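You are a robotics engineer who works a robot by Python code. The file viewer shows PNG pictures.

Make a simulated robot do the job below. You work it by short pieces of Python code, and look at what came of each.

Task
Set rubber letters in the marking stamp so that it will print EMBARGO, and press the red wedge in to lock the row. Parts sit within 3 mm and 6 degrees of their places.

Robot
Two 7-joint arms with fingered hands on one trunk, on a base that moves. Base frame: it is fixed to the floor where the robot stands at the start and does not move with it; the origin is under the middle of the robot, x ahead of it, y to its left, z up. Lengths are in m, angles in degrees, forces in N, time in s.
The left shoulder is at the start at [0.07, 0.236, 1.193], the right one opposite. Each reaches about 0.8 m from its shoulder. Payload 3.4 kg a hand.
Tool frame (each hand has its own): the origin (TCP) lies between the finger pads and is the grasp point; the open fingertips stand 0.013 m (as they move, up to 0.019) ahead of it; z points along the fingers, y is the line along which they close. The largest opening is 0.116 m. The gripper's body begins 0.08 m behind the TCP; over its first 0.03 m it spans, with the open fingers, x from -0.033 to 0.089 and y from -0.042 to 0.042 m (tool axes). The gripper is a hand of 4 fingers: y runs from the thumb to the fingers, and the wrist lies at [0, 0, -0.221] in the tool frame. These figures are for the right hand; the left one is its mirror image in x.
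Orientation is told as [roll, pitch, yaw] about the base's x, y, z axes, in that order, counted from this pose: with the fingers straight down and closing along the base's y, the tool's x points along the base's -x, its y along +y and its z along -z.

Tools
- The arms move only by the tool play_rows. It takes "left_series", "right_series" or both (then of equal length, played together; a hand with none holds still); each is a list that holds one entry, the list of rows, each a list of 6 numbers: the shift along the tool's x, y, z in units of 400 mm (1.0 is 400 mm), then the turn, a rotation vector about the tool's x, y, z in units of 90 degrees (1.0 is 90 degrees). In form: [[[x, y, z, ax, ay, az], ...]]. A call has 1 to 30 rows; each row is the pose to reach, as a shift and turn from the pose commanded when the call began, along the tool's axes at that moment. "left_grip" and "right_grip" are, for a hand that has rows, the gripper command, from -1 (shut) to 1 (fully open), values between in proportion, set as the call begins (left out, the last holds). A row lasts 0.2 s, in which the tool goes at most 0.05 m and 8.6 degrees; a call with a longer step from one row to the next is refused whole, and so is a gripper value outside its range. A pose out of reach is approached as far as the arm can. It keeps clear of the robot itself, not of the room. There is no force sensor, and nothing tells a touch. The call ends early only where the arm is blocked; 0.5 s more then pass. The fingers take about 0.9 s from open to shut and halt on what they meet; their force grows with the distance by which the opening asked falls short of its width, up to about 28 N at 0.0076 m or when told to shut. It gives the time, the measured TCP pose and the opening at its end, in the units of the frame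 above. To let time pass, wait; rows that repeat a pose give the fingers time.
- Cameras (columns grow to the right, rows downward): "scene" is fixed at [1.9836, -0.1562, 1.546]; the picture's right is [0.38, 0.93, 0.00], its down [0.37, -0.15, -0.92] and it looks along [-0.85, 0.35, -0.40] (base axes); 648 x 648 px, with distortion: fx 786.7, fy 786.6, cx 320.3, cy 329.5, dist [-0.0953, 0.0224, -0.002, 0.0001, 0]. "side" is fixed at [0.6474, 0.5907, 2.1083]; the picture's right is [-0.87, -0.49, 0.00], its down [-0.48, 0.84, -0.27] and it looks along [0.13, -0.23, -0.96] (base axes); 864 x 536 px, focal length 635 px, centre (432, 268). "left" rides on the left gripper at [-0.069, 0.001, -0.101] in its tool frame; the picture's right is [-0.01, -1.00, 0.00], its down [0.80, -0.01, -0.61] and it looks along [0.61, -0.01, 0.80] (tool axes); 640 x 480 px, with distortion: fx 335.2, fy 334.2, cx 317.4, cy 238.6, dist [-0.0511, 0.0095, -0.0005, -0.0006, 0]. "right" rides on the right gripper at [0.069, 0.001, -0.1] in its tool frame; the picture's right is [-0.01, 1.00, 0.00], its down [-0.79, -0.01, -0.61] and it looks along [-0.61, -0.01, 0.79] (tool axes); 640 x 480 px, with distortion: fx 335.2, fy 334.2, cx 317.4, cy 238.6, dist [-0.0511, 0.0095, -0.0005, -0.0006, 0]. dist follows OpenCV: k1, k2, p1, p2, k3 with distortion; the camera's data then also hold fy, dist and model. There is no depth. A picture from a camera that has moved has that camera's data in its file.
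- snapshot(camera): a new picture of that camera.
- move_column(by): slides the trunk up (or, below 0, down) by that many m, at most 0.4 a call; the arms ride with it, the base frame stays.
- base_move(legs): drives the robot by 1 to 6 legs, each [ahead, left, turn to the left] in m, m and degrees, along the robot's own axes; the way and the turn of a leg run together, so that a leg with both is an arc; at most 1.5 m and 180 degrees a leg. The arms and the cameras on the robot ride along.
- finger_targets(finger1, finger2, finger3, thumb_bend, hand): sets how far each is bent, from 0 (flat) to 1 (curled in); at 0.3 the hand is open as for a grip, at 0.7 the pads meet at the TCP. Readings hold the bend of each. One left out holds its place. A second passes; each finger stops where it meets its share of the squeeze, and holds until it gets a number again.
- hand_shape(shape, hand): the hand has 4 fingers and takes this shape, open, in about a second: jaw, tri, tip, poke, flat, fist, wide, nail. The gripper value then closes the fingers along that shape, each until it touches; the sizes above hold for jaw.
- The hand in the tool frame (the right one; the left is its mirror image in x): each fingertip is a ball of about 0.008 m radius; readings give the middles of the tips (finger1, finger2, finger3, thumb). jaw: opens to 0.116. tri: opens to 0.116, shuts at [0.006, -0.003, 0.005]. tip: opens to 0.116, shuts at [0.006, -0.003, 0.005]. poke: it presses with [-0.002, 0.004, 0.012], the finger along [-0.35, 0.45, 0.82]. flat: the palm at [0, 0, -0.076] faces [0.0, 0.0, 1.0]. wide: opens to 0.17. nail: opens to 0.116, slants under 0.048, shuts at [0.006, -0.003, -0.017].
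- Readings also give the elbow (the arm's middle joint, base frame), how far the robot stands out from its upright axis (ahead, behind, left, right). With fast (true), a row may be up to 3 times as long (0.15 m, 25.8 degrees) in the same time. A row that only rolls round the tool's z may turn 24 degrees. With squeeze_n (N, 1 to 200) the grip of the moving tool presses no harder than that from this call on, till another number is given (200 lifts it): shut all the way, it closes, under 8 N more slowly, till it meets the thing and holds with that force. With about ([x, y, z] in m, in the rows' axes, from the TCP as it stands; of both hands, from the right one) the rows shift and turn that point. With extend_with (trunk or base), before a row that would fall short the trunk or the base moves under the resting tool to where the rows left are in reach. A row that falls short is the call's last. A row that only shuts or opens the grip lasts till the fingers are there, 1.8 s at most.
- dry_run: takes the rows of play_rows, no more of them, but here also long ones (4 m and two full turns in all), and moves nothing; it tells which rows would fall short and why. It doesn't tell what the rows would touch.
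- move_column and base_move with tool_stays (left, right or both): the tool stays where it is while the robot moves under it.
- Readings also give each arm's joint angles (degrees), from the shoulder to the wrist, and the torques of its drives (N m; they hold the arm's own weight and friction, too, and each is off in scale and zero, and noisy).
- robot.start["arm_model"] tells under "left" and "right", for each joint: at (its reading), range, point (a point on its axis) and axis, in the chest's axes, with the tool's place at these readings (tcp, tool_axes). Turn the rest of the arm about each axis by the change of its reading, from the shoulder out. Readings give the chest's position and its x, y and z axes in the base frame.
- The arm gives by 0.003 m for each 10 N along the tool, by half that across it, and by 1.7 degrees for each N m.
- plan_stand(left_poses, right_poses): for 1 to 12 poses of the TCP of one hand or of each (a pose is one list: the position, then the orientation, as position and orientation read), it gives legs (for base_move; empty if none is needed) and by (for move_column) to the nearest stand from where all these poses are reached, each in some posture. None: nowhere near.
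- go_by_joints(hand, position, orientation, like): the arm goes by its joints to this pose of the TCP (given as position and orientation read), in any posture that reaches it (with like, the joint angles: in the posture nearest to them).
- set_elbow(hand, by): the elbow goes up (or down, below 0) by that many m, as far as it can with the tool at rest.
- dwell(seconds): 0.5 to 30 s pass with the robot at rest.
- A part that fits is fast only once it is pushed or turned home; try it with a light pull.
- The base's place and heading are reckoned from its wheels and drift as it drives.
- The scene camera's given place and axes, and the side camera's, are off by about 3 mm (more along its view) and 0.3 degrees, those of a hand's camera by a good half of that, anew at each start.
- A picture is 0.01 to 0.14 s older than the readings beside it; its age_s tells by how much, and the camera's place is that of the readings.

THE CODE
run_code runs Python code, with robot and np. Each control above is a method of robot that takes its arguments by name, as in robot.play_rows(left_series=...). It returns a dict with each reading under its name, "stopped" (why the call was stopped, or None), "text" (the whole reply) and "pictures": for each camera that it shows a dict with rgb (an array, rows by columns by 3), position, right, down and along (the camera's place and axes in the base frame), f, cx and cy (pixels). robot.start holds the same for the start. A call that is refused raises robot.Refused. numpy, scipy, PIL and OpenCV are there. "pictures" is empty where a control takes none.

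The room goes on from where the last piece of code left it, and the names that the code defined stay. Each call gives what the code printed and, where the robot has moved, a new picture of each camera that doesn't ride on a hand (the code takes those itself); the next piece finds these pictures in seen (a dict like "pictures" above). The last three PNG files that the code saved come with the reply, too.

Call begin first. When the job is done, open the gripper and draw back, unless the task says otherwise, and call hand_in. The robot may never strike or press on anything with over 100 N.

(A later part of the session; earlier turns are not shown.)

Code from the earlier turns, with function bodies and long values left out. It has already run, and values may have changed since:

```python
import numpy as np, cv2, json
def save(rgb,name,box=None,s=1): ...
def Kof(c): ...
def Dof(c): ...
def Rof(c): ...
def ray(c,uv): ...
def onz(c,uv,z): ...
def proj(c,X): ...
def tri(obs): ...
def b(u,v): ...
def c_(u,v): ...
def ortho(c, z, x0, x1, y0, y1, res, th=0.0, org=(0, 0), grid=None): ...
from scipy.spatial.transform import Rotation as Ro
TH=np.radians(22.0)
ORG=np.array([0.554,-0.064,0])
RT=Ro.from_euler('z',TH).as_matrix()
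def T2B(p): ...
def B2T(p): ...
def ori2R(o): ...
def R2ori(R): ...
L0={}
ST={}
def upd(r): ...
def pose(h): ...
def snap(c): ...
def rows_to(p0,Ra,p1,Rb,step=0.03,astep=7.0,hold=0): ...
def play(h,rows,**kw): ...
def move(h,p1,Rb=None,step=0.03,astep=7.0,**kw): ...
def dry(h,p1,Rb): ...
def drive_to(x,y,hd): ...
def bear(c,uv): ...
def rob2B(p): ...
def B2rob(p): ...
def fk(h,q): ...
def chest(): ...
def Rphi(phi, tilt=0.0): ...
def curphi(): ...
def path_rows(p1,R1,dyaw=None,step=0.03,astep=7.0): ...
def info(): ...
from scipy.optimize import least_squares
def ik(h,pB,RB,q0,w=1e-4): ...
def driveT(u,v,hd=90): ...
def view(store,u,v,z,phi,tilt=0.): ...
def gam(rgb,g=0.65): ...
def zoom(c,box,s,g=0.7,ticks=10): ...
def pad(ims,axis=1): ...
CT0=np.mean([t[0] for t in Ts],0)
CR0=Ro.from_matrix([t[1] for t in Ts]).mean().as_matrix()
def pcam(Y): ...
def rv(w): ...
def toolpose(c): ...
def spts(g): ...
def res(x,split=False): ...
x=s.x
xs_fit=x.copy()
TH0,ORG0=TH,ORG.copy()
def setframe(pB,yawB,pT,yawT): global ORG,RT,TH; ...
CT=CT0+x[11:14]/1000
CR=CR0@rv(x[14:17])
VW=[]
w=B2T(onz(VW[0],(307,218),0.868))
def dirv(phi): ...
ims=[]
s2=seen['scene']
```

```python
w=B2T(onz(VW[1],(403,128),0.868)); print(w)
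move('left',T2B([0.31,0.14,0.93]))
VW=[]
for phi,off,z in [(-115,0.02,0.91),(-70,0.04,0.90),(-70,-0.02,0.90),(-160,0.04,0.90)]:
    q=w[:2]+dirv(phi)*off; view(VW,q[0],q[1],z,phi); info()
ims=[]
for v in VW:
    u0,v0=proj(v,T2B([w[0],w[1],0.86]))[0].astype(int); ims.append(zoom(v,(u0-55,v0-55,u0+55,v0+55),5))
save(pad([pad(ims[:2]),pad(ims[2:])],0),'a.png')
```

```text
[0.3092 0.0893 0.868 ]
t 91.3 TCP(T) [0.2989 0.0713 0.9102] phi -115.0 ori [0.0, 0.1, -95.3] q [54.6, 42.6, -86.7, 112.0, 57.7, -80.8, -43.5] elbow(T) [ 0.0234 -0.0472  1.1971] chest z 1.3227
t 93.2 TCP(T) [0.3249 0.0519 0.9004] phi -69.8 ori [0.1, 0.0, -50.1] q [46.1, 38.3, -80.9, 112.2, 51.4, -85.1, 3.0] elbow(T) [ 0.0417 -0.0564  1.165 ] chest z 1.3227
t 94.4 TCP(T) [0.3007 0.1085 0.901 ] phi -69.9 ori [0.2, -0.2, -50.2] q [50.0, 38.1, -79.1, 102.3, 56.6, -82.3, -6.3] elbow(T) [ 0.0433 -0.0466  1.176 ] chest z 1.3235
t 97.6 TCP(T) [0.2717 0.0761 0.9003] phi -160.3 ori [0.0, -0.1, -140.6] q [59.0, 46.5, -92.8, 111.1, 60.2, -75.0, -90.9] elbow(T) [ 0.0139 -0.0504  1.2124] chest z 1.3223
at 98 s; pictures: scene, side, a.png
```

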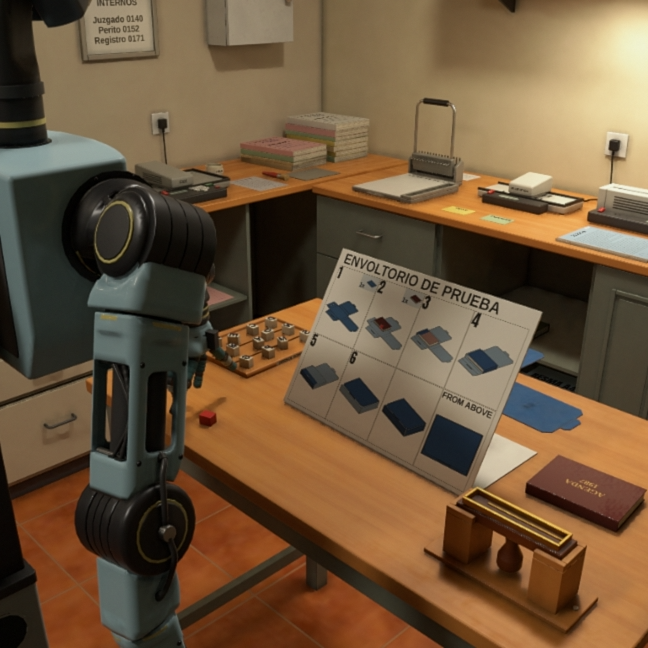

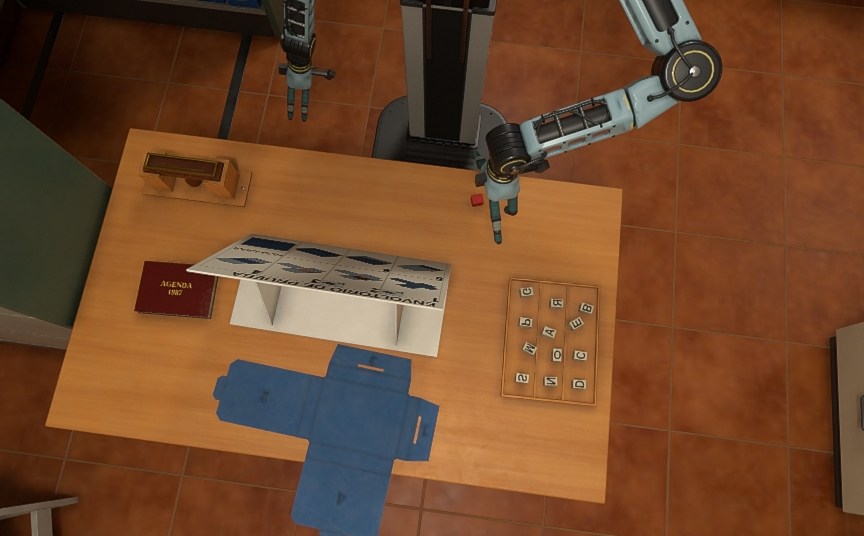

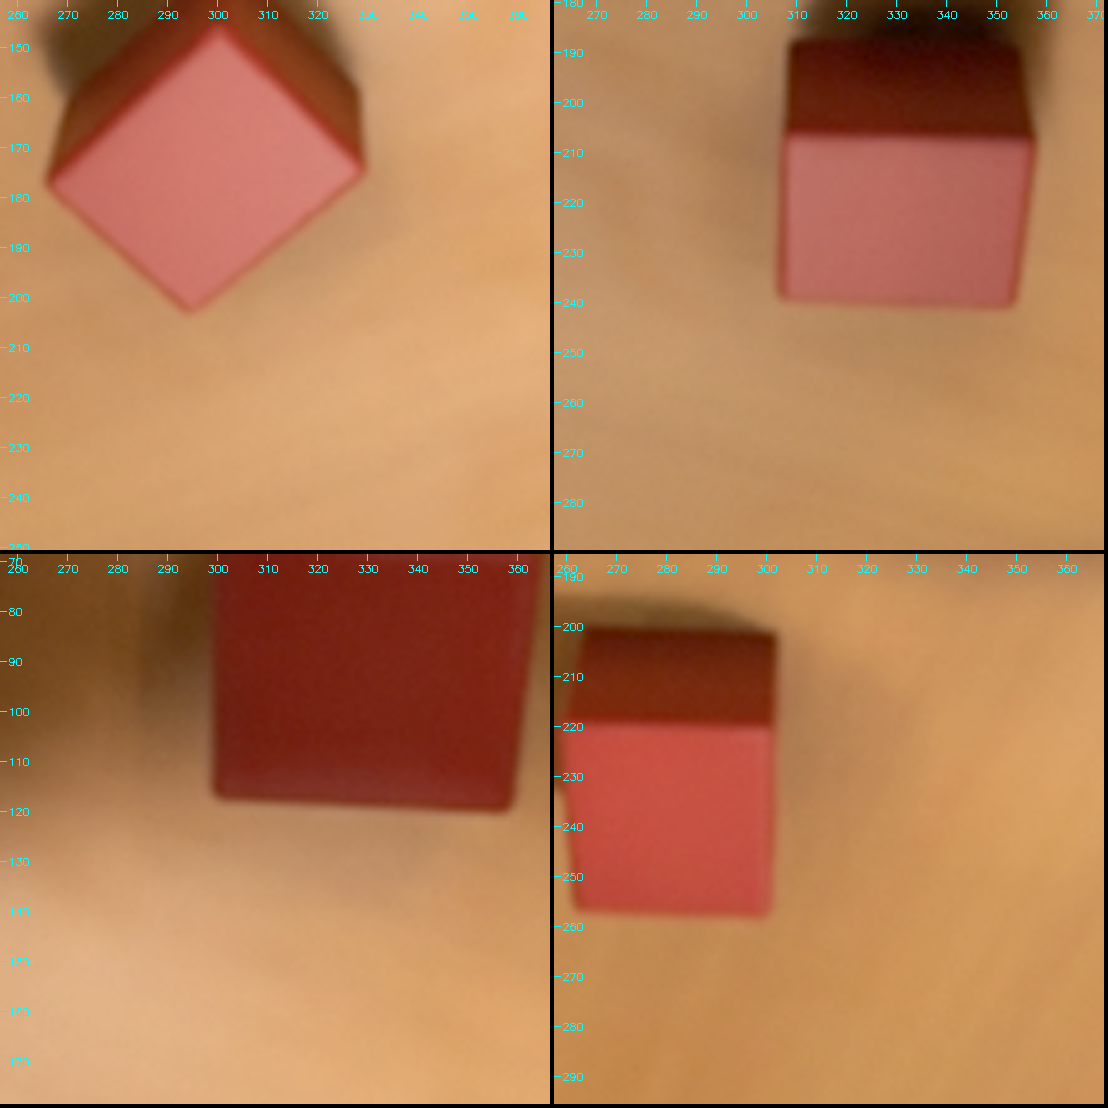

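```python
wc=[{(-1,-1,1):(300,145),(1,-1,1):(265.5,177.3),(1,1,1):(294.5,204),(-1,1,1):(330,175),(1,-1,0):(270,160),(-1,1,0):(328.5,158.5)},
{(1,-1,1):(307.5,206.3),(-1,-1,1):(358,207.5),(1,1,1):(306,240),(-1,1,1):(354,241.7),(1,-1,0):(308.8,187.5),(-1,-1,0):(354.5,188.5)},
{(1,1,1):(298.8,117.2),(-1,1,1):(359.3,120.3)},
{(-1,-1,1):(259,219),(-1,1,1):(301.7,220),(1,-1,1):(261.3,257),(1,1,1):(301,258.5),(-1,-1,0):(263.5,199.8),(-1,1,0):(302.2,201)}]
def resw(x):
    sp=x[:3]/1000;sR=rv([0,0,x[3]]);a,b_,h=x[4:7]; out=[]
    for i,v in enumerate(VW):
        d=x[11+3*i:14+3*i];p,R=toolpose(v);p=p+d/1000
        P=[]
        for (sx,sy,t) in wc[i]:
            P.append([sx*a/2,sy*b_/2,0] if t else [sx*(a/2-x[7+(sx>0)]),sy*(b_/2-x[9+(sy>0)]),-h])
        X=np.array(P)/1000@sR.T+sp
        out.append((pcam(((X-p)@R-CT)@CR)-np.array(list(wc[i].values()))).ravel()/0.4)
    return np.r_[np.concatenate(out),x[11:]/0.8,x[7:11]/3]
s=least_squares(resw,np.r_[T2B(w)*1000,40,23,21,16,np.zeros(4+12)]); print(B2T(s.x[:3]/1000),s.x[3]-np.degrees(TH),s.x[4:11],np.abs(s.fun).max()*0.4); print(np.sqrt(np.diag(np.linalg.inv(s.jac.T@s.jac)))[:11])
move('left',T2B([0.22,0.10,1.0]),Rphi(-90)); info()
driveT(0.40,-0.17); info()
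VT=[]
view(VT,0.12,0.30,0.97,-90); info()
save(VT[0]['rgb'],'a.png',s=1.6)
```

```text
[0.3065 0.0725 0.8702] 18.24451743977332 [23.5188 19.9061 17.9916  0.2491  0.4787 -0.079   0.3204] 0.6081522237260515
[0.4191 0.5412 1.0223 0.1861 0.1954 0.1794 0.2988 0.1554 0.1877 0.1516 0.1848]
t 100.5 TCP(T) [0.2214 0.0999 0.999 ] phi -90.2 ori [0.1, 0.0, -70.5] q [60.7, 57.5, -76.4, 118.6, 71.0, -87.4, -30.3] elbow(T) [-0.0249 -0.0774  1.2443] chest z 1.3223
base [0.9842, -0.0666, 109.4] 102.2
t 102.2 TCP(T) [0.1955 0.2316 0.9984] phi -89.7 ori [-0.3, 0.0, -70.0] q [60.8, 57.3, -76.5, 118.6, 70.8, -87.7, -29.7] elbow(T) [-0.0501  0.053   1.2456] chest z 1.3209
t 103.7 TCP(T) [0.1189 0.2989 0.9723] phi -90.0 ori [-0.2, 0.1, -70.3] q [60.2, 57.9, -75.1, 99.1, 72.7, -82.1, -49.3] elbow(T) [-0.0588  0.0526  1.244 ] chest z 1.3223
at 104 s; pictures: scene, side, a.png
```

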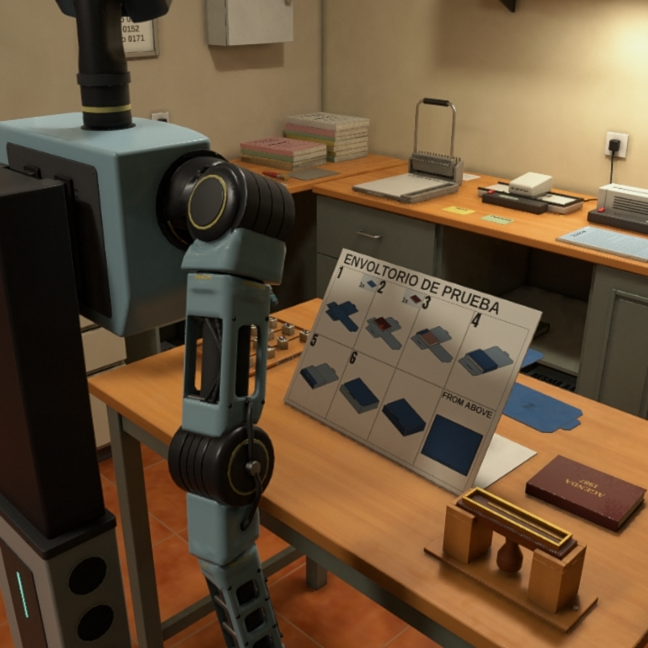

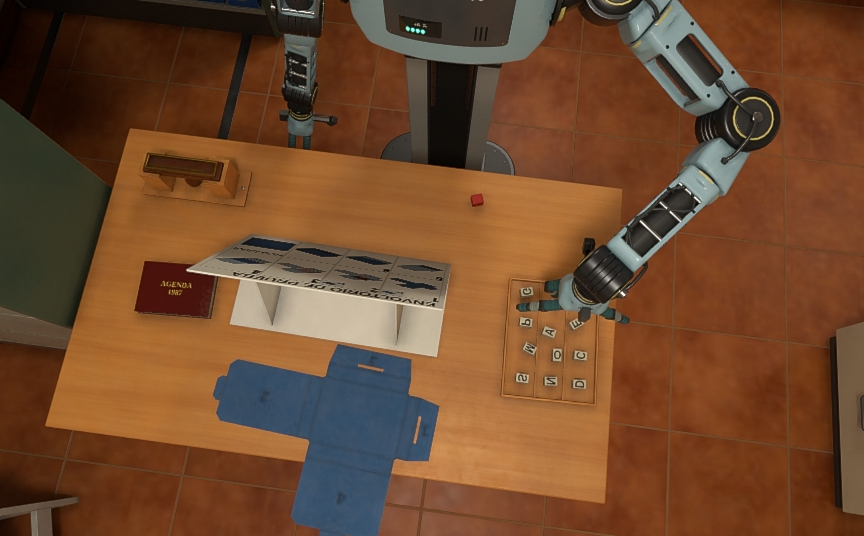

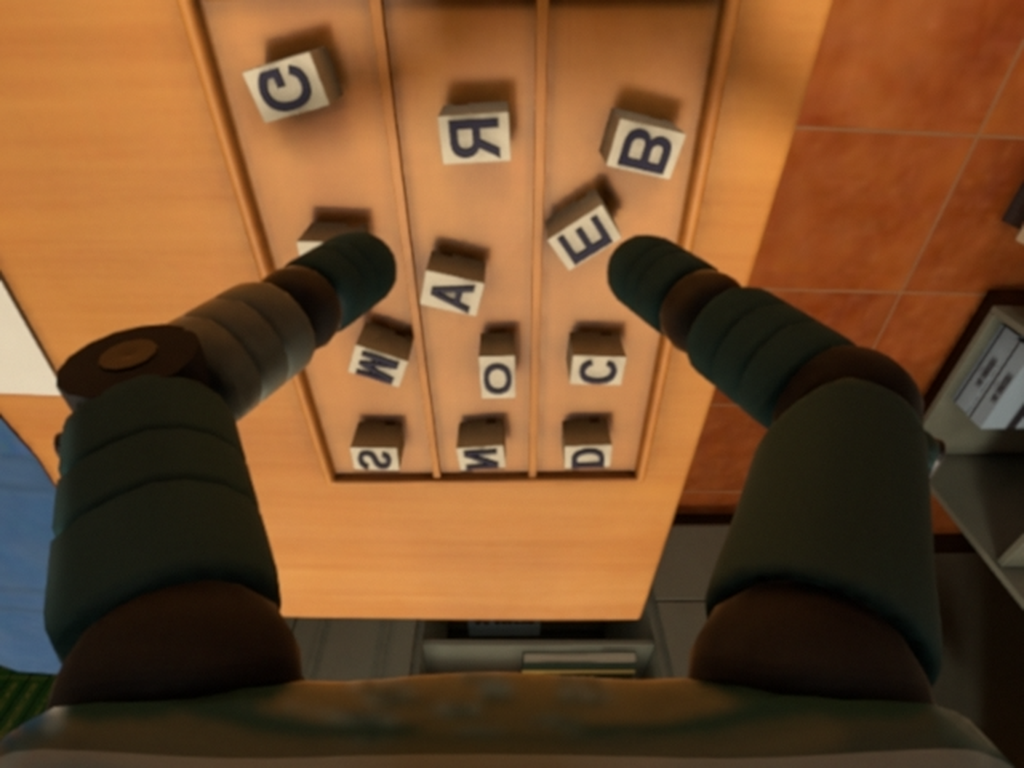

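```python
upd(robot.finger_targets(hand='left',finger1=0.42,thumb_bend=0.42))
for a in [(0.16,0.21,0.915,-90),(0.09,0.22,0.915,-90),(0.14,0.29,0.915,-90),(0.07,0.36,0.915,-175)]:
    view(VT,*a); info()
save(zoom(VT[1],(170,130,470,380),4,ticks=20),'a.png')
save(zoom(VT[2],(170,130,470,380),4,ticks=20),'b.png')
save(pad([zoom(VT[3],(170,110,470,360),3,ticks=20),zoom(VT[4],(170,110,470,360),3,ticks=20)]),'c.png')
```

```text
t 106.6 TCP(T) [0.1612 0.2093 0.9147] phi -89.8 ori [0.0, 0.4, -70.1] q [49.9, 61.7, -79.9, 115.5, 61.3, -75.1, -33.8] elbow(T) [-0.0658  0.0248  1.2249] chest z 1.3223
t 107.8 TCP(T) [0.0902 0.2208 0.917 ] phi -89.9 ori [0.1, -0.1, -70.2] q [49.3, 70.1, -77.7, 110.7, 67.5, -70.6, -46.8] elbow(T) [-0.0861 -0.0012  1.2473] chest z 1.3223
t 109.0 TCP(T) [0.1418 0.2893 0.9133] phi -90.0 ori [0.0, -0.3, -70.3] q [55.3, 53.0, -78.5, 95.2, 68.0, -75.7, -46.9] elbow(T) [-0.0394  0.0617  1.2209] chest z 1.3233
t 112.1 TCP(T) [0.0708 0.3608 0.9151] phi -175.3 ori [-0.2, -0.1, -155.6] q [62.9, 48.2, -81.8, 71.6, 76.3, -72.8, -150.9] elbow(T) [-0.019   0.084   1.2342] chest z 1.3221
at 112 s; pictures: scene, side, a.png, b.png, c.png
```

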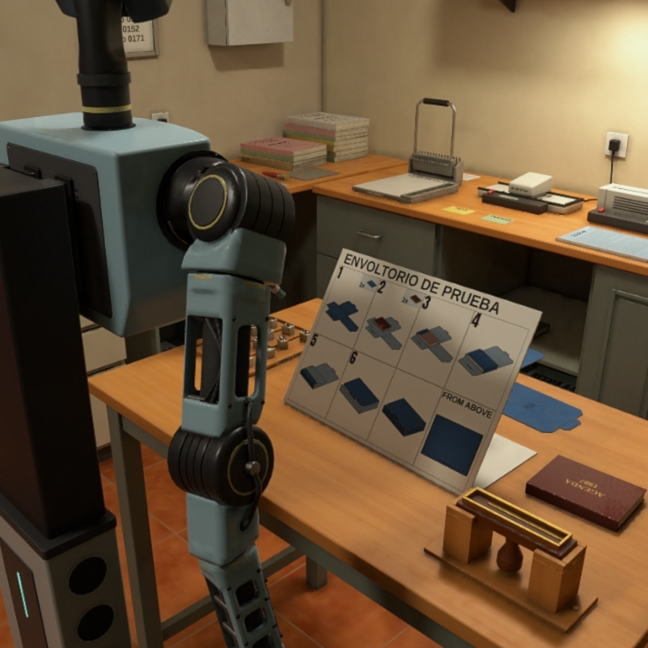

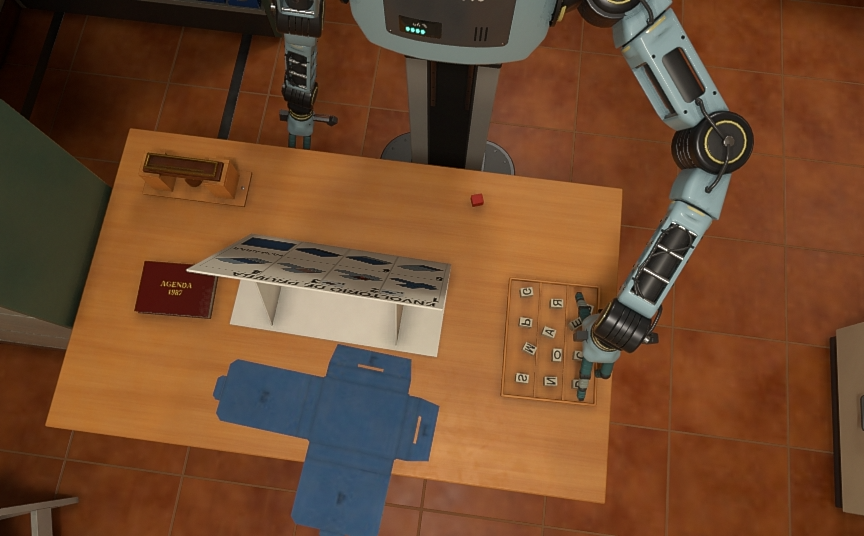

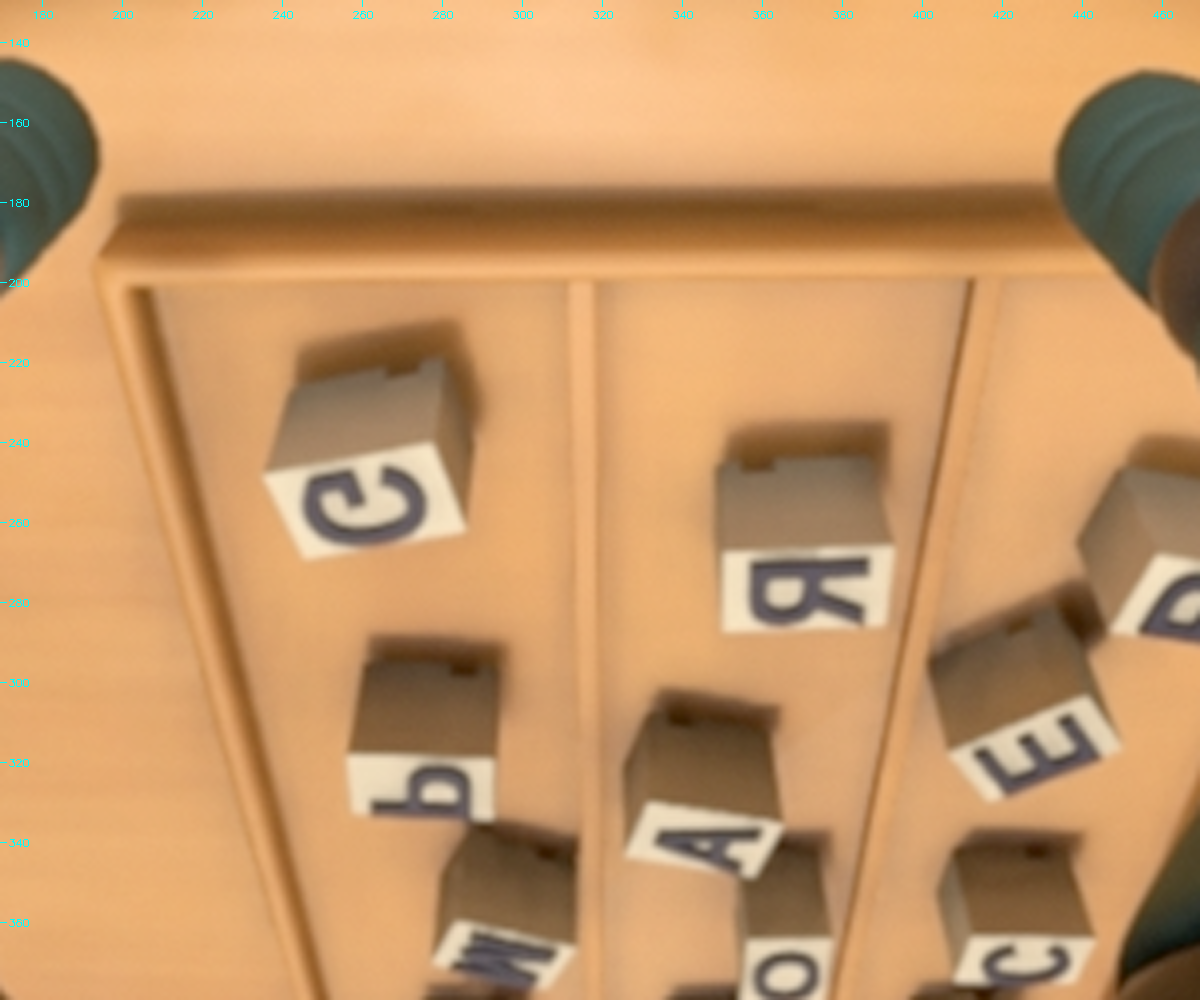

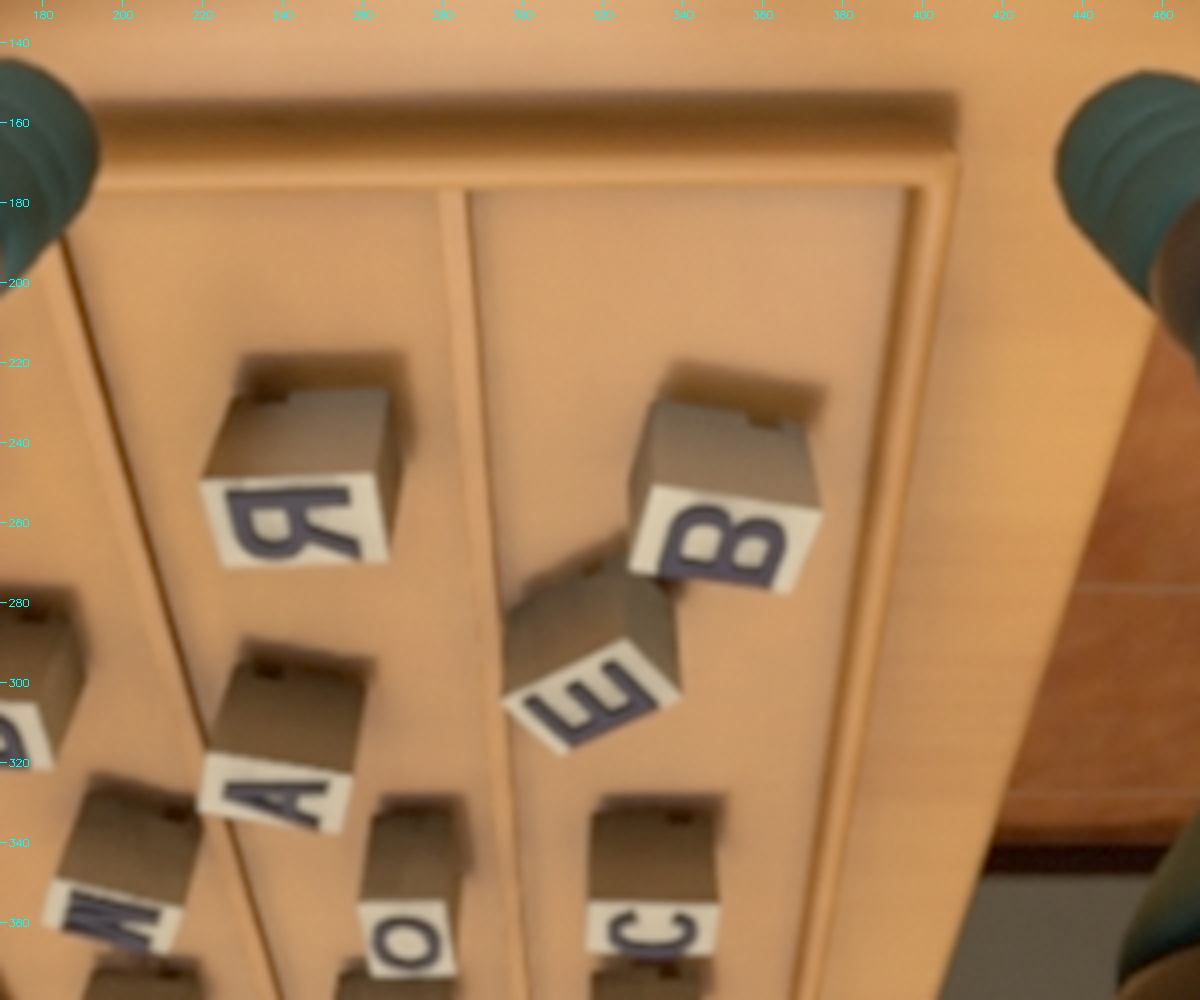

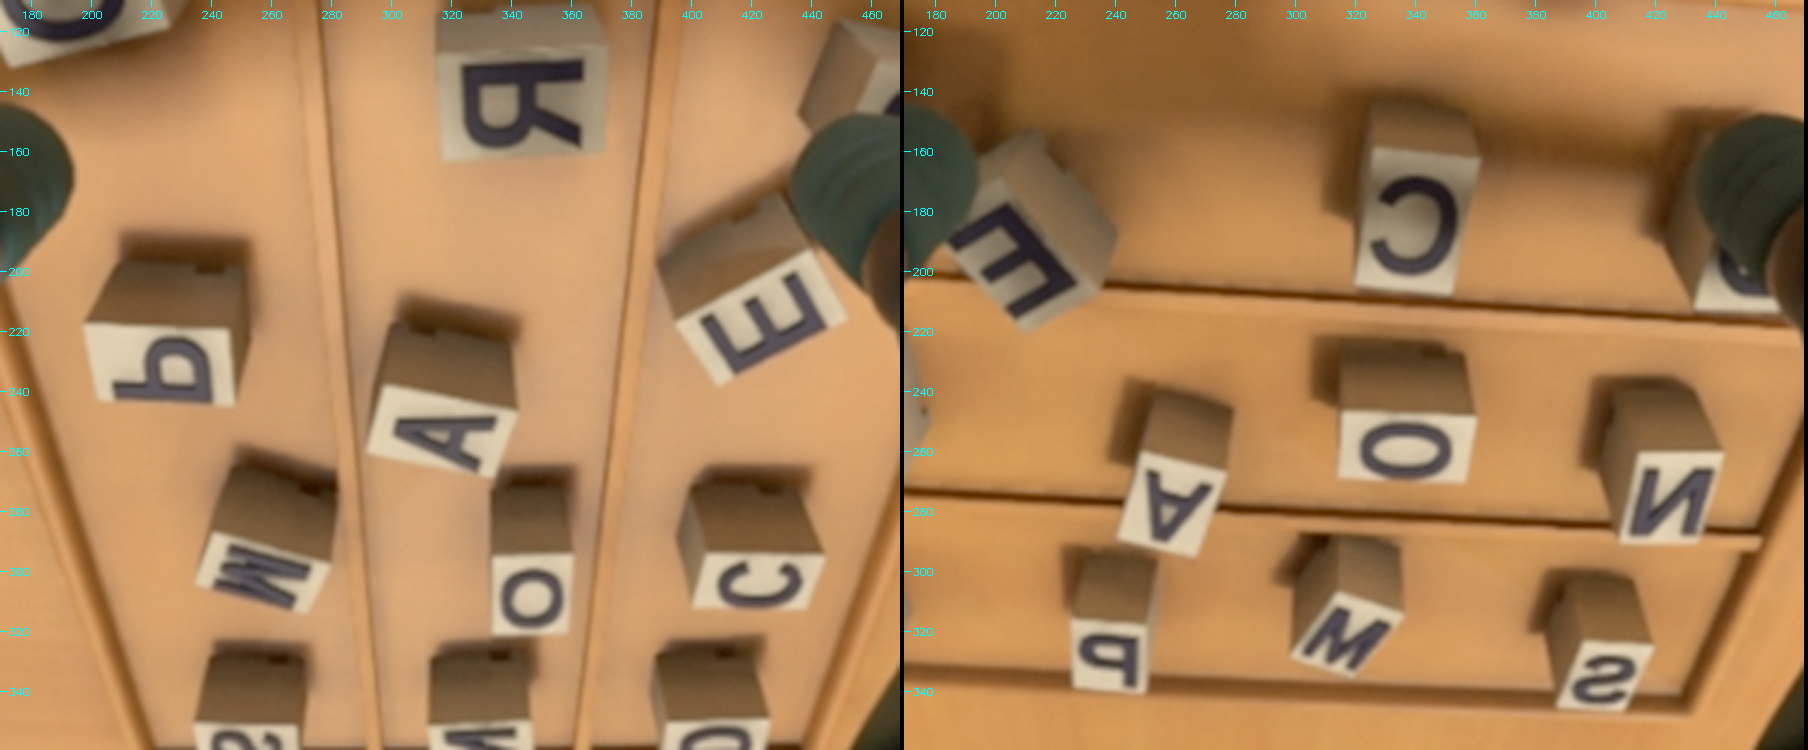

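```python
from scipy.ndimage import map_coordinates, gaussian_filter, gaussian_filter1d
def camcal(c):
    p,R=toolpose(c); Rc=R@CR; d=dict(c); d['position']=p+R@CT; d['right'],d['down'],d['along']=Rc[:,0],Rc[:,1],Rc[:,2]; d['tool']=(p,R); return d
def find_edges(ch,P,N,rng,pol,minmag=2.0):
    # P pixel points, N unit normals (outward); pol=+1: channel falls outward, -1 rises, 0 any
    ts=np.arange(-rng-1,rng+1.01,0.25); Tn=np.c_[-N[:,1],N[:,0]]; prof=0
    for o in (-1,0,1):
        Q=P[:,None,:]+ts[None,:,None]*N[:,None,:]+o*Tn[:,None,:]
        prof=prof+map_coordinates(ch,[Q[...,1],Q[...,0]],order=1,mode='nearest')/3
    g=-gaussian_filter1d(prof,2.5,axis=1,order=1)*4
    g=np.abs(g) if np.all(pol==0) else g*np.reshape(pol,(-1,1))
    g2=g[:,4:-4]; i=np.argmax(g2,1)+4; k=np.arange(len(P))
    a,b_,c_=g[k,i-1],g[k,i],g[k,i+1]; den=a-2*b_+c_; off=np.where(np.abs(den)>1e-9,0.5*(a-c_)/np.where(np.abs(den)>1e-9,den,1),0)
    t=ts[i]+np.clip(off,-1,1)*0.25
    ok=(b_>minmag)&(i>4)&(i<len(ts)-5)&(P[:,0]>3)&(P[:,0]<636)&(P[:,1]>3)&(P[:,1]<476)
    return t,ok,b_
def finger_mask(rgb,dil=3):
    f=cv2.GaussianBlur(np.asarray(rgb).astype(np.float32),(0,0),1.0)
    m=((f[...,1]>f[...,0]*1.04+1)&(f[...,1]>f[...,2]*0.93)).astype(np.uint8)
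    m=cv2.morphologyEx(m,cv2.MORPH_OPEN,np.ones((3,3),np.uint8))
    return cv2.dilate(m,cv2.getStructuringElement(cv2.MORPH_ELLIPSE,(2*dil+1,2*dil+1)))>0
def rect_samples(a,b,n=12,m=0.12):
    # rectangle a (x) by b (y) at z=0: points, tangents, outward normals
    P=[];T=[];O=[]
    for sx in (-1,1):
        for s in np.linspace(-1+2*m,1-2*m,n): P.append([sx*a/2,s*b/2,0]);T.append([0,1,0]);O.append([sx,0,0])
    for sy in (-1,1):
        for s in np.linspace(-1+2*m,1-2*m,n): P.append([s*a/2,sy*b/2,0]);T.append([1,0,0]);O.append([0,sy,0])
    return np.array(P,float),np.array(T,float),np.array(O,float)
def img_normals(pf,P,T,O):
    p=pf(P); t=pf(P+T*1e-4)-p; t/=np.linalg.norm(t,axis=1,keepdims=True); n=np.c_[-t[:,1],t[:,0]]
    o=pf(P+O*1e-4)-p; n*=np.sign((n*o).sum(1))[:,None]; return p,n
def blobs(c,z,box=(-0.02,0.28,0.18,0.52),res_=0.0004):
    im=ortho(c,z,box[0],box[1],box[2],box[3],res_,th=TH,org=ORG[:2]).astype(np.float32)
    m=((im[...,2]>0.62*im[...,0])&(im[...,2]>75)&(im[...,0]>=im[...,1]-4)).astype(np.uint8)
    m=cv2.morphologyEx(m,cv2.MORPH_CLOSE,np.ones((5,5),np.uint8))
    cs,_=cv2.findContours(m,cv2.RETR_EXTERNAL,cv2.CHAIN_APPROX_NONE); out=[]
    for k in cs:
        (cx,cy),(w,h),a=cv2.minAreaRect(k); w*=res_;h*=res_
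        if w<h: w,h,a=h,w,a+90
        if 0.020<w<0.028 and 0.012<h<0.020: out.append((box[0]+cx*res_,box[3]-cy*res_,(-a+90)%180-90,w,h))
    return out
UP0=dict(G=190,R=3,B=170,P=178,E=215,A=-13,M=160,O=92,C=180,S=180,N=180,D=180)
for v in VT:
    print([(min(L0,key=lambda k:np.hypot(L0[k][0]-b_[0],L0[k][1]-b_[1])),)+tuple(np.round(b_,4).tolist()) for b_ in blobs(camcal(v),0.877)])
```

```text
[('G', 0.1891, 0.2596, 14.0362, 0.0237, 0.0159), ('R', 0.1275, 0.2752, 3.3665, 0.0236, 0.0159), ('B', 0.0683, 0.278, -10.6197, 0.0238, 0.0161), ('E', 0.0865, 0.3111, 35.789, 0.0244, 0.016), ('A', 0.1386, 0.3352, -13.627, 0.024, 0.016), ('C', 0.0749, 0.3736, -1.4688, 0.024, 0.0157), ('M', 0.1738, 0.372, -22.4428, 0.0235, 0.0156), ('O', 0.12, 0.3781, -88.4089, 0.024, 0.0158), ('D', 0.0736, 0.4291, 3.8141, 0.0235, 0.0166), ('N', 0.1284, 0.4305, 5.5722, 0.0237, 0.0171), ('S', 0.1834, 0.4318, 0.0, 0.0236, 0.0172)]
[('G', 0.1882, 0.2598, 14.0362, 0.0238, 0.0159), ('R', 0.1265, 0.2753, 3.6914, 0.0239, 0.016), ('B', 0.0668, 0.2779, -10.6197, 0.024, 0.0158), ('E', 0.085, 0.311, 36.6341, 0.0238, 0.0156), ('P', 0.1848, 0.322, -3.5763, 0.0235, 0.0165), ('A', 0.1373, 0.3361, -13.3925, 0.0246, 0.0169), ('C', 0.0734, 0.3744, 0.0, 0.0236, 0.0168), ('M', 0.1729, 0.3726, -22.0113, 0.024, 0.0161), ('O', 0.1186, 0.379, -90.0, 0.0252, 0.0164), ('D', 0.072, 0.4284, 4.7636, 0.0247, 0.0153), ('N', 0.1272, 0.4299, 6.0725, 0.0248, 0.016), ('S', 0.1822, 0.4314, 0.0, 0.0244, 0.0156)]
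[('R', 0.1261, 0.2748, 3.8141, 0.0235, 0.0158), ('B', 0.0673, 0.2777, -10.4915, 0.0239, 0.0163), ('E', 0.0853, 0.3103, 36.1932, 0.0239, 0.0156), ('P', 0.1844, 0.3206, 0.0, 0.024, 0.0156), ('A', 0.1374, 0.3348, -12.875, 0.0241, 0.0161), ('C', 0.0734, 0.373, 0.0, 0.0228, 0.0164), ('M', 0.1722, 0.3719, -22.6199, 0.0234, 0.0164), ('O', 0.1186, 0.3778, -88.3153, 0.025, 0.016), ('D', 0.0721, 0.4271, 4.8645, 0.0243, 0.0154), ('S', 0.1817, 0.4301, -2.4896, 0.0241, 0.0152)]
[('R', 0.1275, 0.2752, 4.6669, 0.023, 0.0154), ('B', 0.0673, 0.2754, -15.6422, 0.0235, 0.0123), ('E', 0.086, 0.3112, 36.4309, 0.0238, 0.0157), ('P', 0.1858, 0.3215, -2.3373, 0.0239, 0.0155), ('A', 0.1383, 0.3358, -14.0362, 0.0244, 0.0161), ('C', 0.0743, 0.3741, -1.3322, 0.0238, 0.0155), ('M', 0.1738, 0.373, -21.8014, 0.0238, 0.0157), ('O', 0.1196, 0.3791, -88.2101, 0.0247, 0.0158), ('D', 0.0728, 0.4297, 3.4336, 0.0245, 0.0164), ('N', 0.128, 0.4313, 4.8645, 0.0248, 0.0167), ('S', 0.1837, 0.4328, -1.1691, 0.0244, 0.0165)]
[('R', 0.1258, 0.2764, 0.0, 0.0244, 0.016), ('P', 0.184, 0.322, -3.0128, 0.0237, 0.0161), ('A', 0.1368, 0.3361, -13.627, 0.0241, 0.0162), ('M', 0.1719, 0.3727, -22.249, 0.0238, 0.0155), ('O', 0.1179, 0.379, -87.2737, 0.0235, 0.0158), ('N', 0.1262, 0.431, 5.7106, 0.0236, 0.0159), ('S', 0.1814, 0.432, 0.0, 0.0236, 0.016)]
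at 112 s; pictures: none, as the robot has not moved
```

```python
LT={}
for b_ in blobs(camcal(VT[1]),0.877):
    k=min(L0,key=lambda k:np.hypot(L0[k][0]-b_[0],L0[k][1]-b_[1])); yaw=b_[2]+180*round((UP0[k]-b_[2])/180); LT[k]=np.array([b_[0],b_[1],yaw])
names=list(LT)
def lmodel(x,i,k,P):
    a,b_,z=x[:3]; j=names.index(k); l=x[9+3*j:12+3*j]; d=x[45+6*i:51+6*i]
    p,R=TP[i]; p=p+d[:3]/1000; R=rv(d[3:])@R
    X=(P*np.array([a,b_,1])/1000@rv([0,0,l[2]]).T+np.array([l[0],l[1],z])/1000)@RT.T+ORG
    return pcam(((X-p)@R-(CT0+x[3:6]/1000))@(CR0@rv(x[6:9])))
TP=[toolpose(v) for v in VT]
xx=np.r_[23.8,15.9,877,xs_fit[11:17],np.concatenate([LT[k]*[1000,1000,1] for k in names]),np.zeros(6*len(VT))]
Pu,Tu,Ou=rect_samples(1,1,8)
for it in range(3):
    obs=[]
    for i,v in enumerate(VT):
        ch=np.asarray(v['rgb'])[...,2].astype(float); fm=finger_mask(v['rgb'],5)
        seenk=[min(L0,key=lambda k:np.hypot(L0[k][0]-b_[0],L0[k][1]-b_[1])) for b_ in blobs(camcal(v),0.877)]
        for k in seenk:
            p,n=img_normals(lambda P:lmodel(xx,i,k,P),Pu,Tu*100,Ou*100)
            if p[:,1].max()>330: continue
            t,ok,mag=find_edges(ch,p,n,3 if it==0 else 1.5,1,6); ok&=~fm[np.clip(p[:,1].astype(int),0,479),np.clip(p[:,0].astype(int),0,639)]
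            obs.append((i,k,Pu[ok],(p+t[:,None]*n)[ok],n[ok]))
    def f(x):
        r=[((lmodel(x,i,k,P)-q)*n).sum(1)/0.3 for i,k,P,q,n in obs]
        return np.r_[np.concatenate(r),(x[3:6]-xs_fit[11:14])/[.4,.4,2],(x[6:9]-xs_fit[14:17])/0.15,(x[45:].reshape(-1,6)/[.7,.7,.7,.12,.12,.12]).ravel(),(x[9:45]-xx[9:45])*1e-3]
    s=least_squares(f,xx,loss='soft_l1',max_nfev=15); xx=s.x
    print(xx[:9],np.sqrt(np.mean(s.fun[:-80]**2))*0.3,len(s.fun))
print(np.sqrt(np.diag(np.linalg.pinv(s.jac.T@s.jac)))[:9]); print(xx[45:].reshape(-1,6))
for j,k in enumerate(names): print(k,xx[9+3*j:12+3*j])
save(pad([zoom(VT[1],(230,210,295,275),9),zoom(VT[2],(320,220,385,285),9)]),'a.png')
```

```text
[ 24.0746  16.2695 876.5352   0.6094  -2.1857  -0.0593   0.0692  -0.0841  -0.0676] 0.542680955623569 957
[ 24.0635  16.2847 876.5352   0.6111  -2.19    -0.0627   0.0753  -0.0813  -0.0683] 0.25511858692537714 951
[ 24.065   16.2857 876.5513   0.6102  -2.1886  -0.0633   0.0706  -0.0804  -0.0678] 0.2537157923202989 950
[0.1227 0.0868 2.18   0.4637 0.4085 1.9998 0.0862 0.0956 0.1187]
[[-1.1968 -0.1434  0.623  -0.0041 -0.1321  0.0452]
 [ 0.362   0.038  -0.2686  0.0521  0.0464 -0.072 ]
 [ 0.2022 -0.4053  0.6989  0.1496 -0.0043 -0.0534]
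 [-0.5939  0.2858 -0.2793 -0.2504 -0.0157  0.052 ]
 [ 0.8536  0.1961 -0.5869  0.0089  0.0848  0.014 ]]
G [188.5718 260.2336 193.9707]
R [126.5453 275.8581   3.6412]
B [ 66.8696 278.6189 169.324 ]
E [ 85.1546 311.9312 215.8421]
P [185.1453 322.3311 177.6743]
A [137.6024 336.2519 -13.8963]
C [ 73.278  374.614  178.6827]
M [172.9138 373.3297 158.4564]
O [118.7192 379.1618  92.1114]
D [ 71.8779 429.8137 183.501 ]
N [127.2456 431.1576 185.6926]
S [182.533  433.067  178.1482]
at 112 s; pictures: a.png
```

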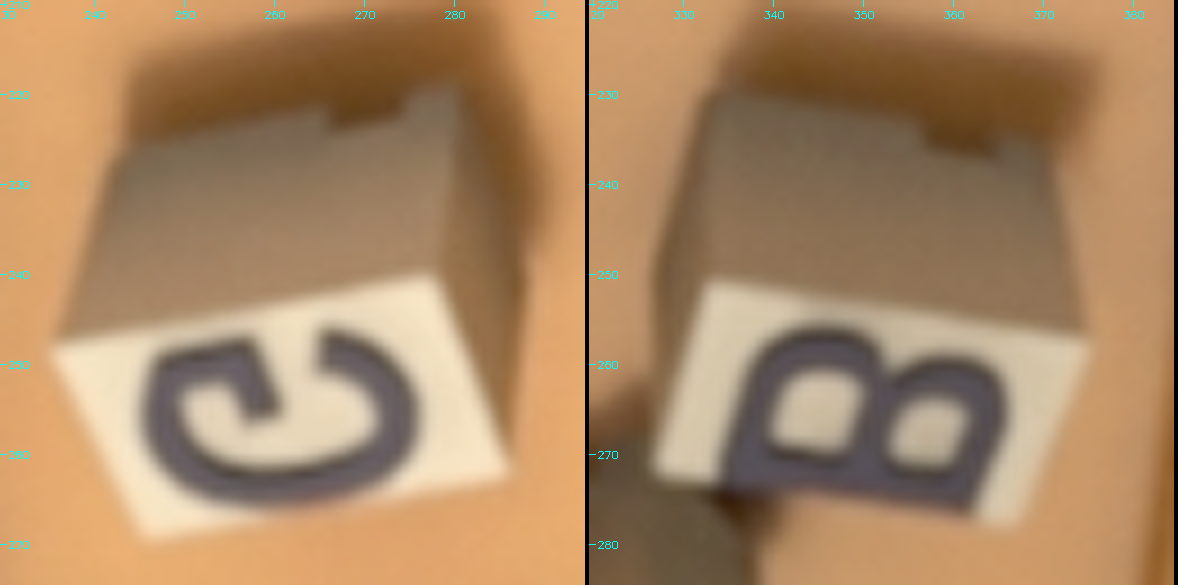

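```python
CT=CT0+xx[3:6]/1000; CR=CR0@rv(xx[6:9]); ZL=xx[2]/1000
for j,k in enumerate(names): LT[k]=xx[9+3*j:12+3*j]/[1000,1000,1]
def on_face(i,k,uv,ysign=1):
    def f(q): return lmodel(xx,i,k,np.array([[q[0]/xx[0],0.5*ysign,q[1]]]))[0]-uv
    return least_squares(f,[0,-10.]).x
for uv in [(242,227),(280.3,219),(235,248.3),(278,239.8),(266,223.8),(274.5,222.2)]: print('G',on_face(1,'G',np.array(uv)))
for uv in [(333,229.3),(370.3,234),(332.3,250.7),(375,257),(356.5,236),(364.7,237.2)]: print('B',on_face(2,'B',np.array(uv)))
print(CT, ST['left_fingertips'])
def tool2px(P): return pcam((np.atleast_2d(P)-CT)@CR)
def draw_tips(c,im,x0=0,y0=0,s=1):
    for t in [ST['left_fingertips'][0],ST['left_fingertips'][3]]:
        Y=(np.array(t)-CT)@CR; d=Y/np.linalg.norm(Y); e1=np.cross(d,[0,1,0]); e1/=np.linalg.norm(e1); e2=np.cross(d,e1)
        a=np.linspace(0,2*np.pi,40)[:,None]; q=pcam(Y+0.008*(np.cos(a)*e1+np.sin(a)*e2))
        for u,v in q: cv2.circle(im,(int((u-x0+.5)*s),int((v-y0+.5)*s)),1,(255,0,0),-1)
    return im
upd(robot.finger_targets(hand='left',finger1=0.59,thumb_bend=0.59)); print(ST['left_fingertips'],ST['left_grip_width'])
c=snap('left'); save(draw_tips(c,zoom(c,(190,120,440,240),5),190,120,5),'a.png')
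```

```text
G [-11.674  -19.3844]
G [ 11.6601 -19.8223]
G [-11.9656   0.175 ]
G [12.2133 -0.19  ]
G [  3.2906 -17.7571]
G [  8.4025 -17.6797]
B [-11.2894 -20.0467]
B [ 11.7827 -21.5887]
B [-12.3466   0.1208]
B [11.8042 -0.2442]
B [  2.7819 -17.1876]
B [  7.8062 -17.3392]
[-0.0683 -0.0018 -0.1013] [[-0.0188, 0.0491, 0.005], [0.0184, 0.0924, -0.0121], [0.0185, -0.0926, -0.0121], [-0.0184, -0.0492, 0.0034]]
[[-0.0185, 0.0241, 0.0054], [0.0184, 0.0924, -0.0121], [0.0185, -0.0926, -0.0121], [-0.0189, -0.0239, 0.0047]] 0.0339
at 113 s; pictures: scene, side, a.png
```

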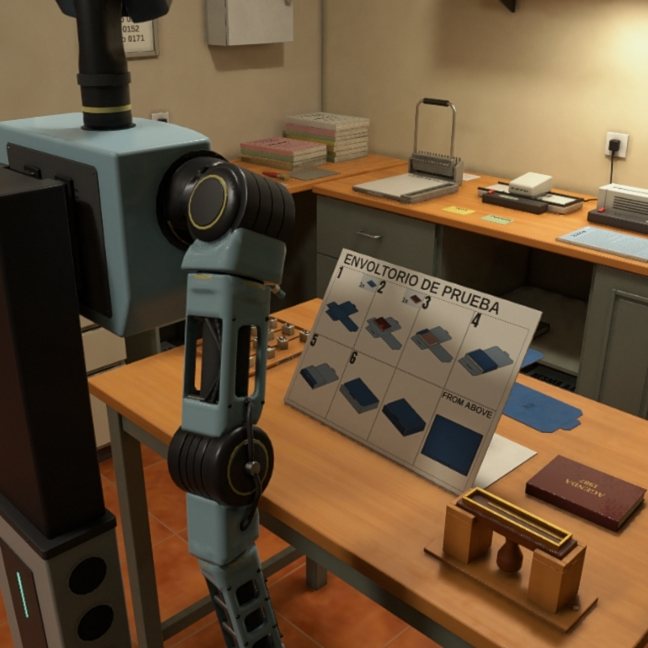

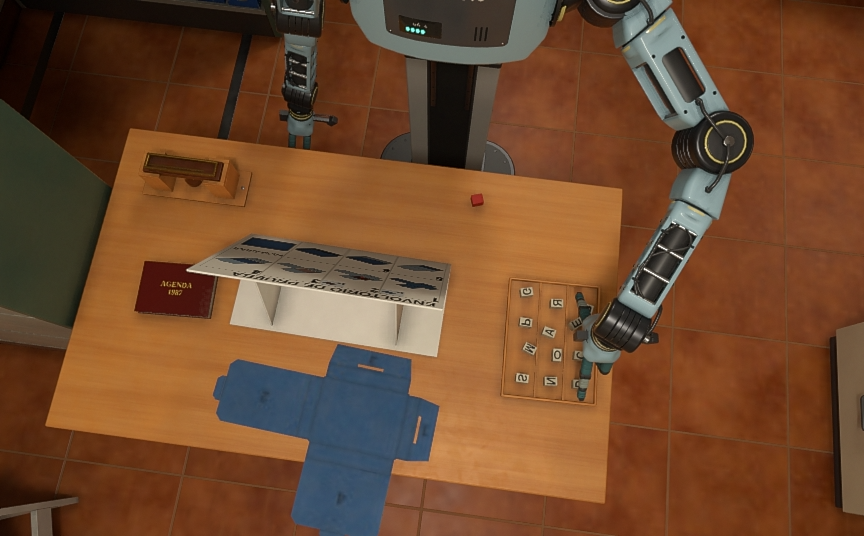

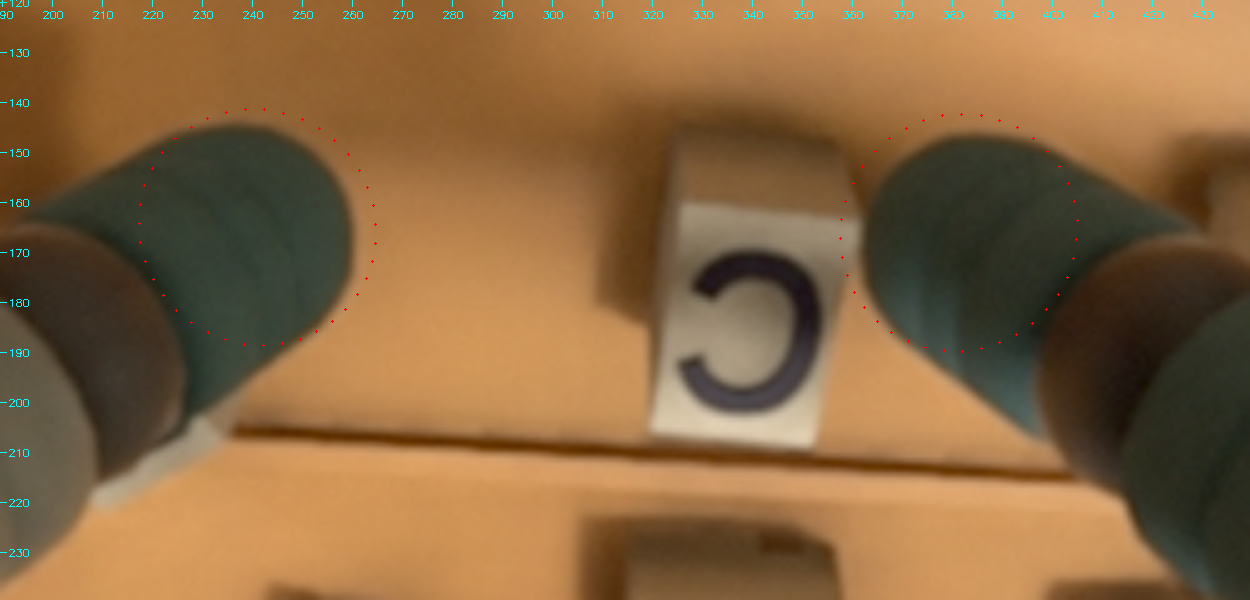

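```python
LA,LB,LH=0.02400,0.01620,0.020     # apparent face size, height
RL0=np.array([[0,-1,0],[-1,0,0],[0,0,-1.]]).T
PIN=np.array([-0.0186,0,0.005])
def top_samples(a=None,b=None):
    a=a or LA;b=b or LB
    P=[];T=[];O=[]
    for sx in (-1,1):
        for s in np.linspace(-0.8,0.8,14): P.append([sx*a/2,s*b/2,0]);T.append([0,1,0]);O.append([sx,0,0])
    for sy in (-1,1):
        ss=np.linspace(-0.88,0.88,18) if sy>0 else np.r_[np.linspace(-0.9,-0.72,4),np.linspace(0.72,0.9,4)]
        for s in ss: P.append([s*a/2,sy*b/2,0]);T.append([1,0,0]);O.append([0,sy,0])
    return np.array(P,float),np.array(T,float),np.array(O,float)
def fit_top(c,p0,Rl,sig=(5,5,3,0.2,0.2,8),rngs=(8,4,2,1.5),verbose=False,dims=(None,None)):
    # letter pose in the tool frame; sig: prior sd (mm, mm, mm, deg about tool x,y,z)
    ch=np.asarray(c['rgb'])[...,2].astype(float); P,T,O=top_samples(*dims); x=np.zeros(6); sig=np.array(sig,float)
    mdl=lambda x,P: tool2px(P@(rv(x[3:])@Rl).T+p0+x[:3]/1000)
    for rg in rngs:
        p,n=img_normals(lambda Q:mdl(x,Q),P,T,O); t,ok,mag=find_edges(ch,p,n,rg,1,2.0); q=p+t[:,None]*n
        s=least_squares(lambda x:np.r_[((mdl(x,P[ok])-q[ok])*n[ok]).sum(1)/0.3,x/sig],x,loss='cauchy' if rg<5 else 'soft_l1'); x=s.x
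    r=s.fun[:-6]*0.3; q_=dict(n=int(ok.sum()),of=len(P),med=float(np.round(np.median(np.abs(r)),2)),inl=int((np.abs(r)<0.6).sum()))
    return p0+x[:3]/1000, rv(x[3:])@Rl, q_
def box_edges(a,b,h):
    E=[]
    for z in (0,-h): 
        C=[[-a/2,-b/2,z],[a/2,-b/2,z],[a/2,b/2,z],[-a/2,b/2,z]]
        E+=[(C[i],C[(i+1)%4]) for i in range(4) if z==0 or i==2]
    E+=[([s*a/2,b/2,0],[s*a/2,b/2,-h]) for s in (-1,1)]
    return E
def draw(im,E,p,R,box,s,col=(255,0,0),n=12):
    for a,b_ in E:
        Q=np.linspace(a,b_,n)@R.T+p
        for u,v in tool2px(Q): cv2.circle(im,(int((u-box[0]+.5)*s),int((v-box[1]+.5)*s)),1,col,-1)
    return im
def locate(k,c,z=None):
    cc=camcal(c); z=z or ZL; bl=blobs(cc,z); l=LT[k]
    b_=min(bl,key=lambda b:np.hypot(b[0]-l[0],b[1]-l[1])); d=np.hypot(b_[0]-l[0],b_[1]-l[1])
    assert d<0.008,('letter not at its place',k,b_,l)
    yaw=b_[2]+180*round((l[2]-b_[2])/180); p,R=cc['tool']
    return fit_top(c,R.T@(T2B([b_[0],b_[1],z])-p),R.T@RT@rv([0,0,yaw]),sig=(5,5,1.0,0.1,0.1,8))
def ang(Rl,ref=None): return Ro.from_matrix(Rl@(RL0 if ref is None else ref).T).as_rotvec(degrees=True)
def rel(d,w=(0,0,0),about=None,step=0.008,astep=4,hold=0,**kw):
    d=np.array(d,float);w=np.array(w,float); ab=PIN if about is None else np.array(about)
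    n=int(max(1,np.ceil(np.linalg.norm(d)/step),np.ceil(np.linalg.norm(w)/astep))); rows=[]
    for i in range(1,n+1):
        s=i/n; rows.append(np.r_[(d*s+ab-rv(w*s)@ab)/0.4,w*s/90])
    return play('left',rows+[rows[-1]]*hold,**kw)
def hover(k,h=0.025):
    l=LT[k]; phi=l[2]+90; R=Rphi(phi); p=T2B([l[0],l[1],ZL+h])-R@PIN
    return p,R
p,R=hover('B',0.04); move('left',p,R); info()
c=snap('left'); pl,Rl,q_=locate('B',c); print(pl*1000,ang(Rl),q_)
box=(240,70,390,220); save(draw(zoom(c,box,6),box_edges(LA,LB,LH),pl,Rl,box,6),'a.png')
```

```text
move err [-0.0014  0.0019 -0.0021] [-0.0988 -0.0157  0.0989] time: 115.7
left_position: [0.5183, 0.2627, 0.9195]
left_orientation: [0.0, -0.1, -80.9]
left_grip_width: 0.0328
left_shape: fingers
left_bend: [0.59, 0.0, 0.0, 0.59]
left_fingertips: [[-0.0192, 0.0236, 0.005], [0.0184, 0.0924, -0.0121], [0.0185, -0.0926, -0.0121], [-0.0189, -0.0239, 0.0047]]
left_j
t 115.7 TCP(T) [0.0697 0.2992 0.9195] phi -100.6 ori [0.0, -0.1, -80.9] q [57.0, 60.3, -78.8, 91.5, 73.1, -72.9, -68.2] elbow(T) [-0.0578  0.0392  1.2387] chest z 1.3223
[-19.214    2.5126  44.8203] [0.0762 0.0976 0.0525] {'n': 54, 'of': 54, 'med': 0.14, 'inl': 50}
at 116 s; pictures: scene, side, a.png
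```

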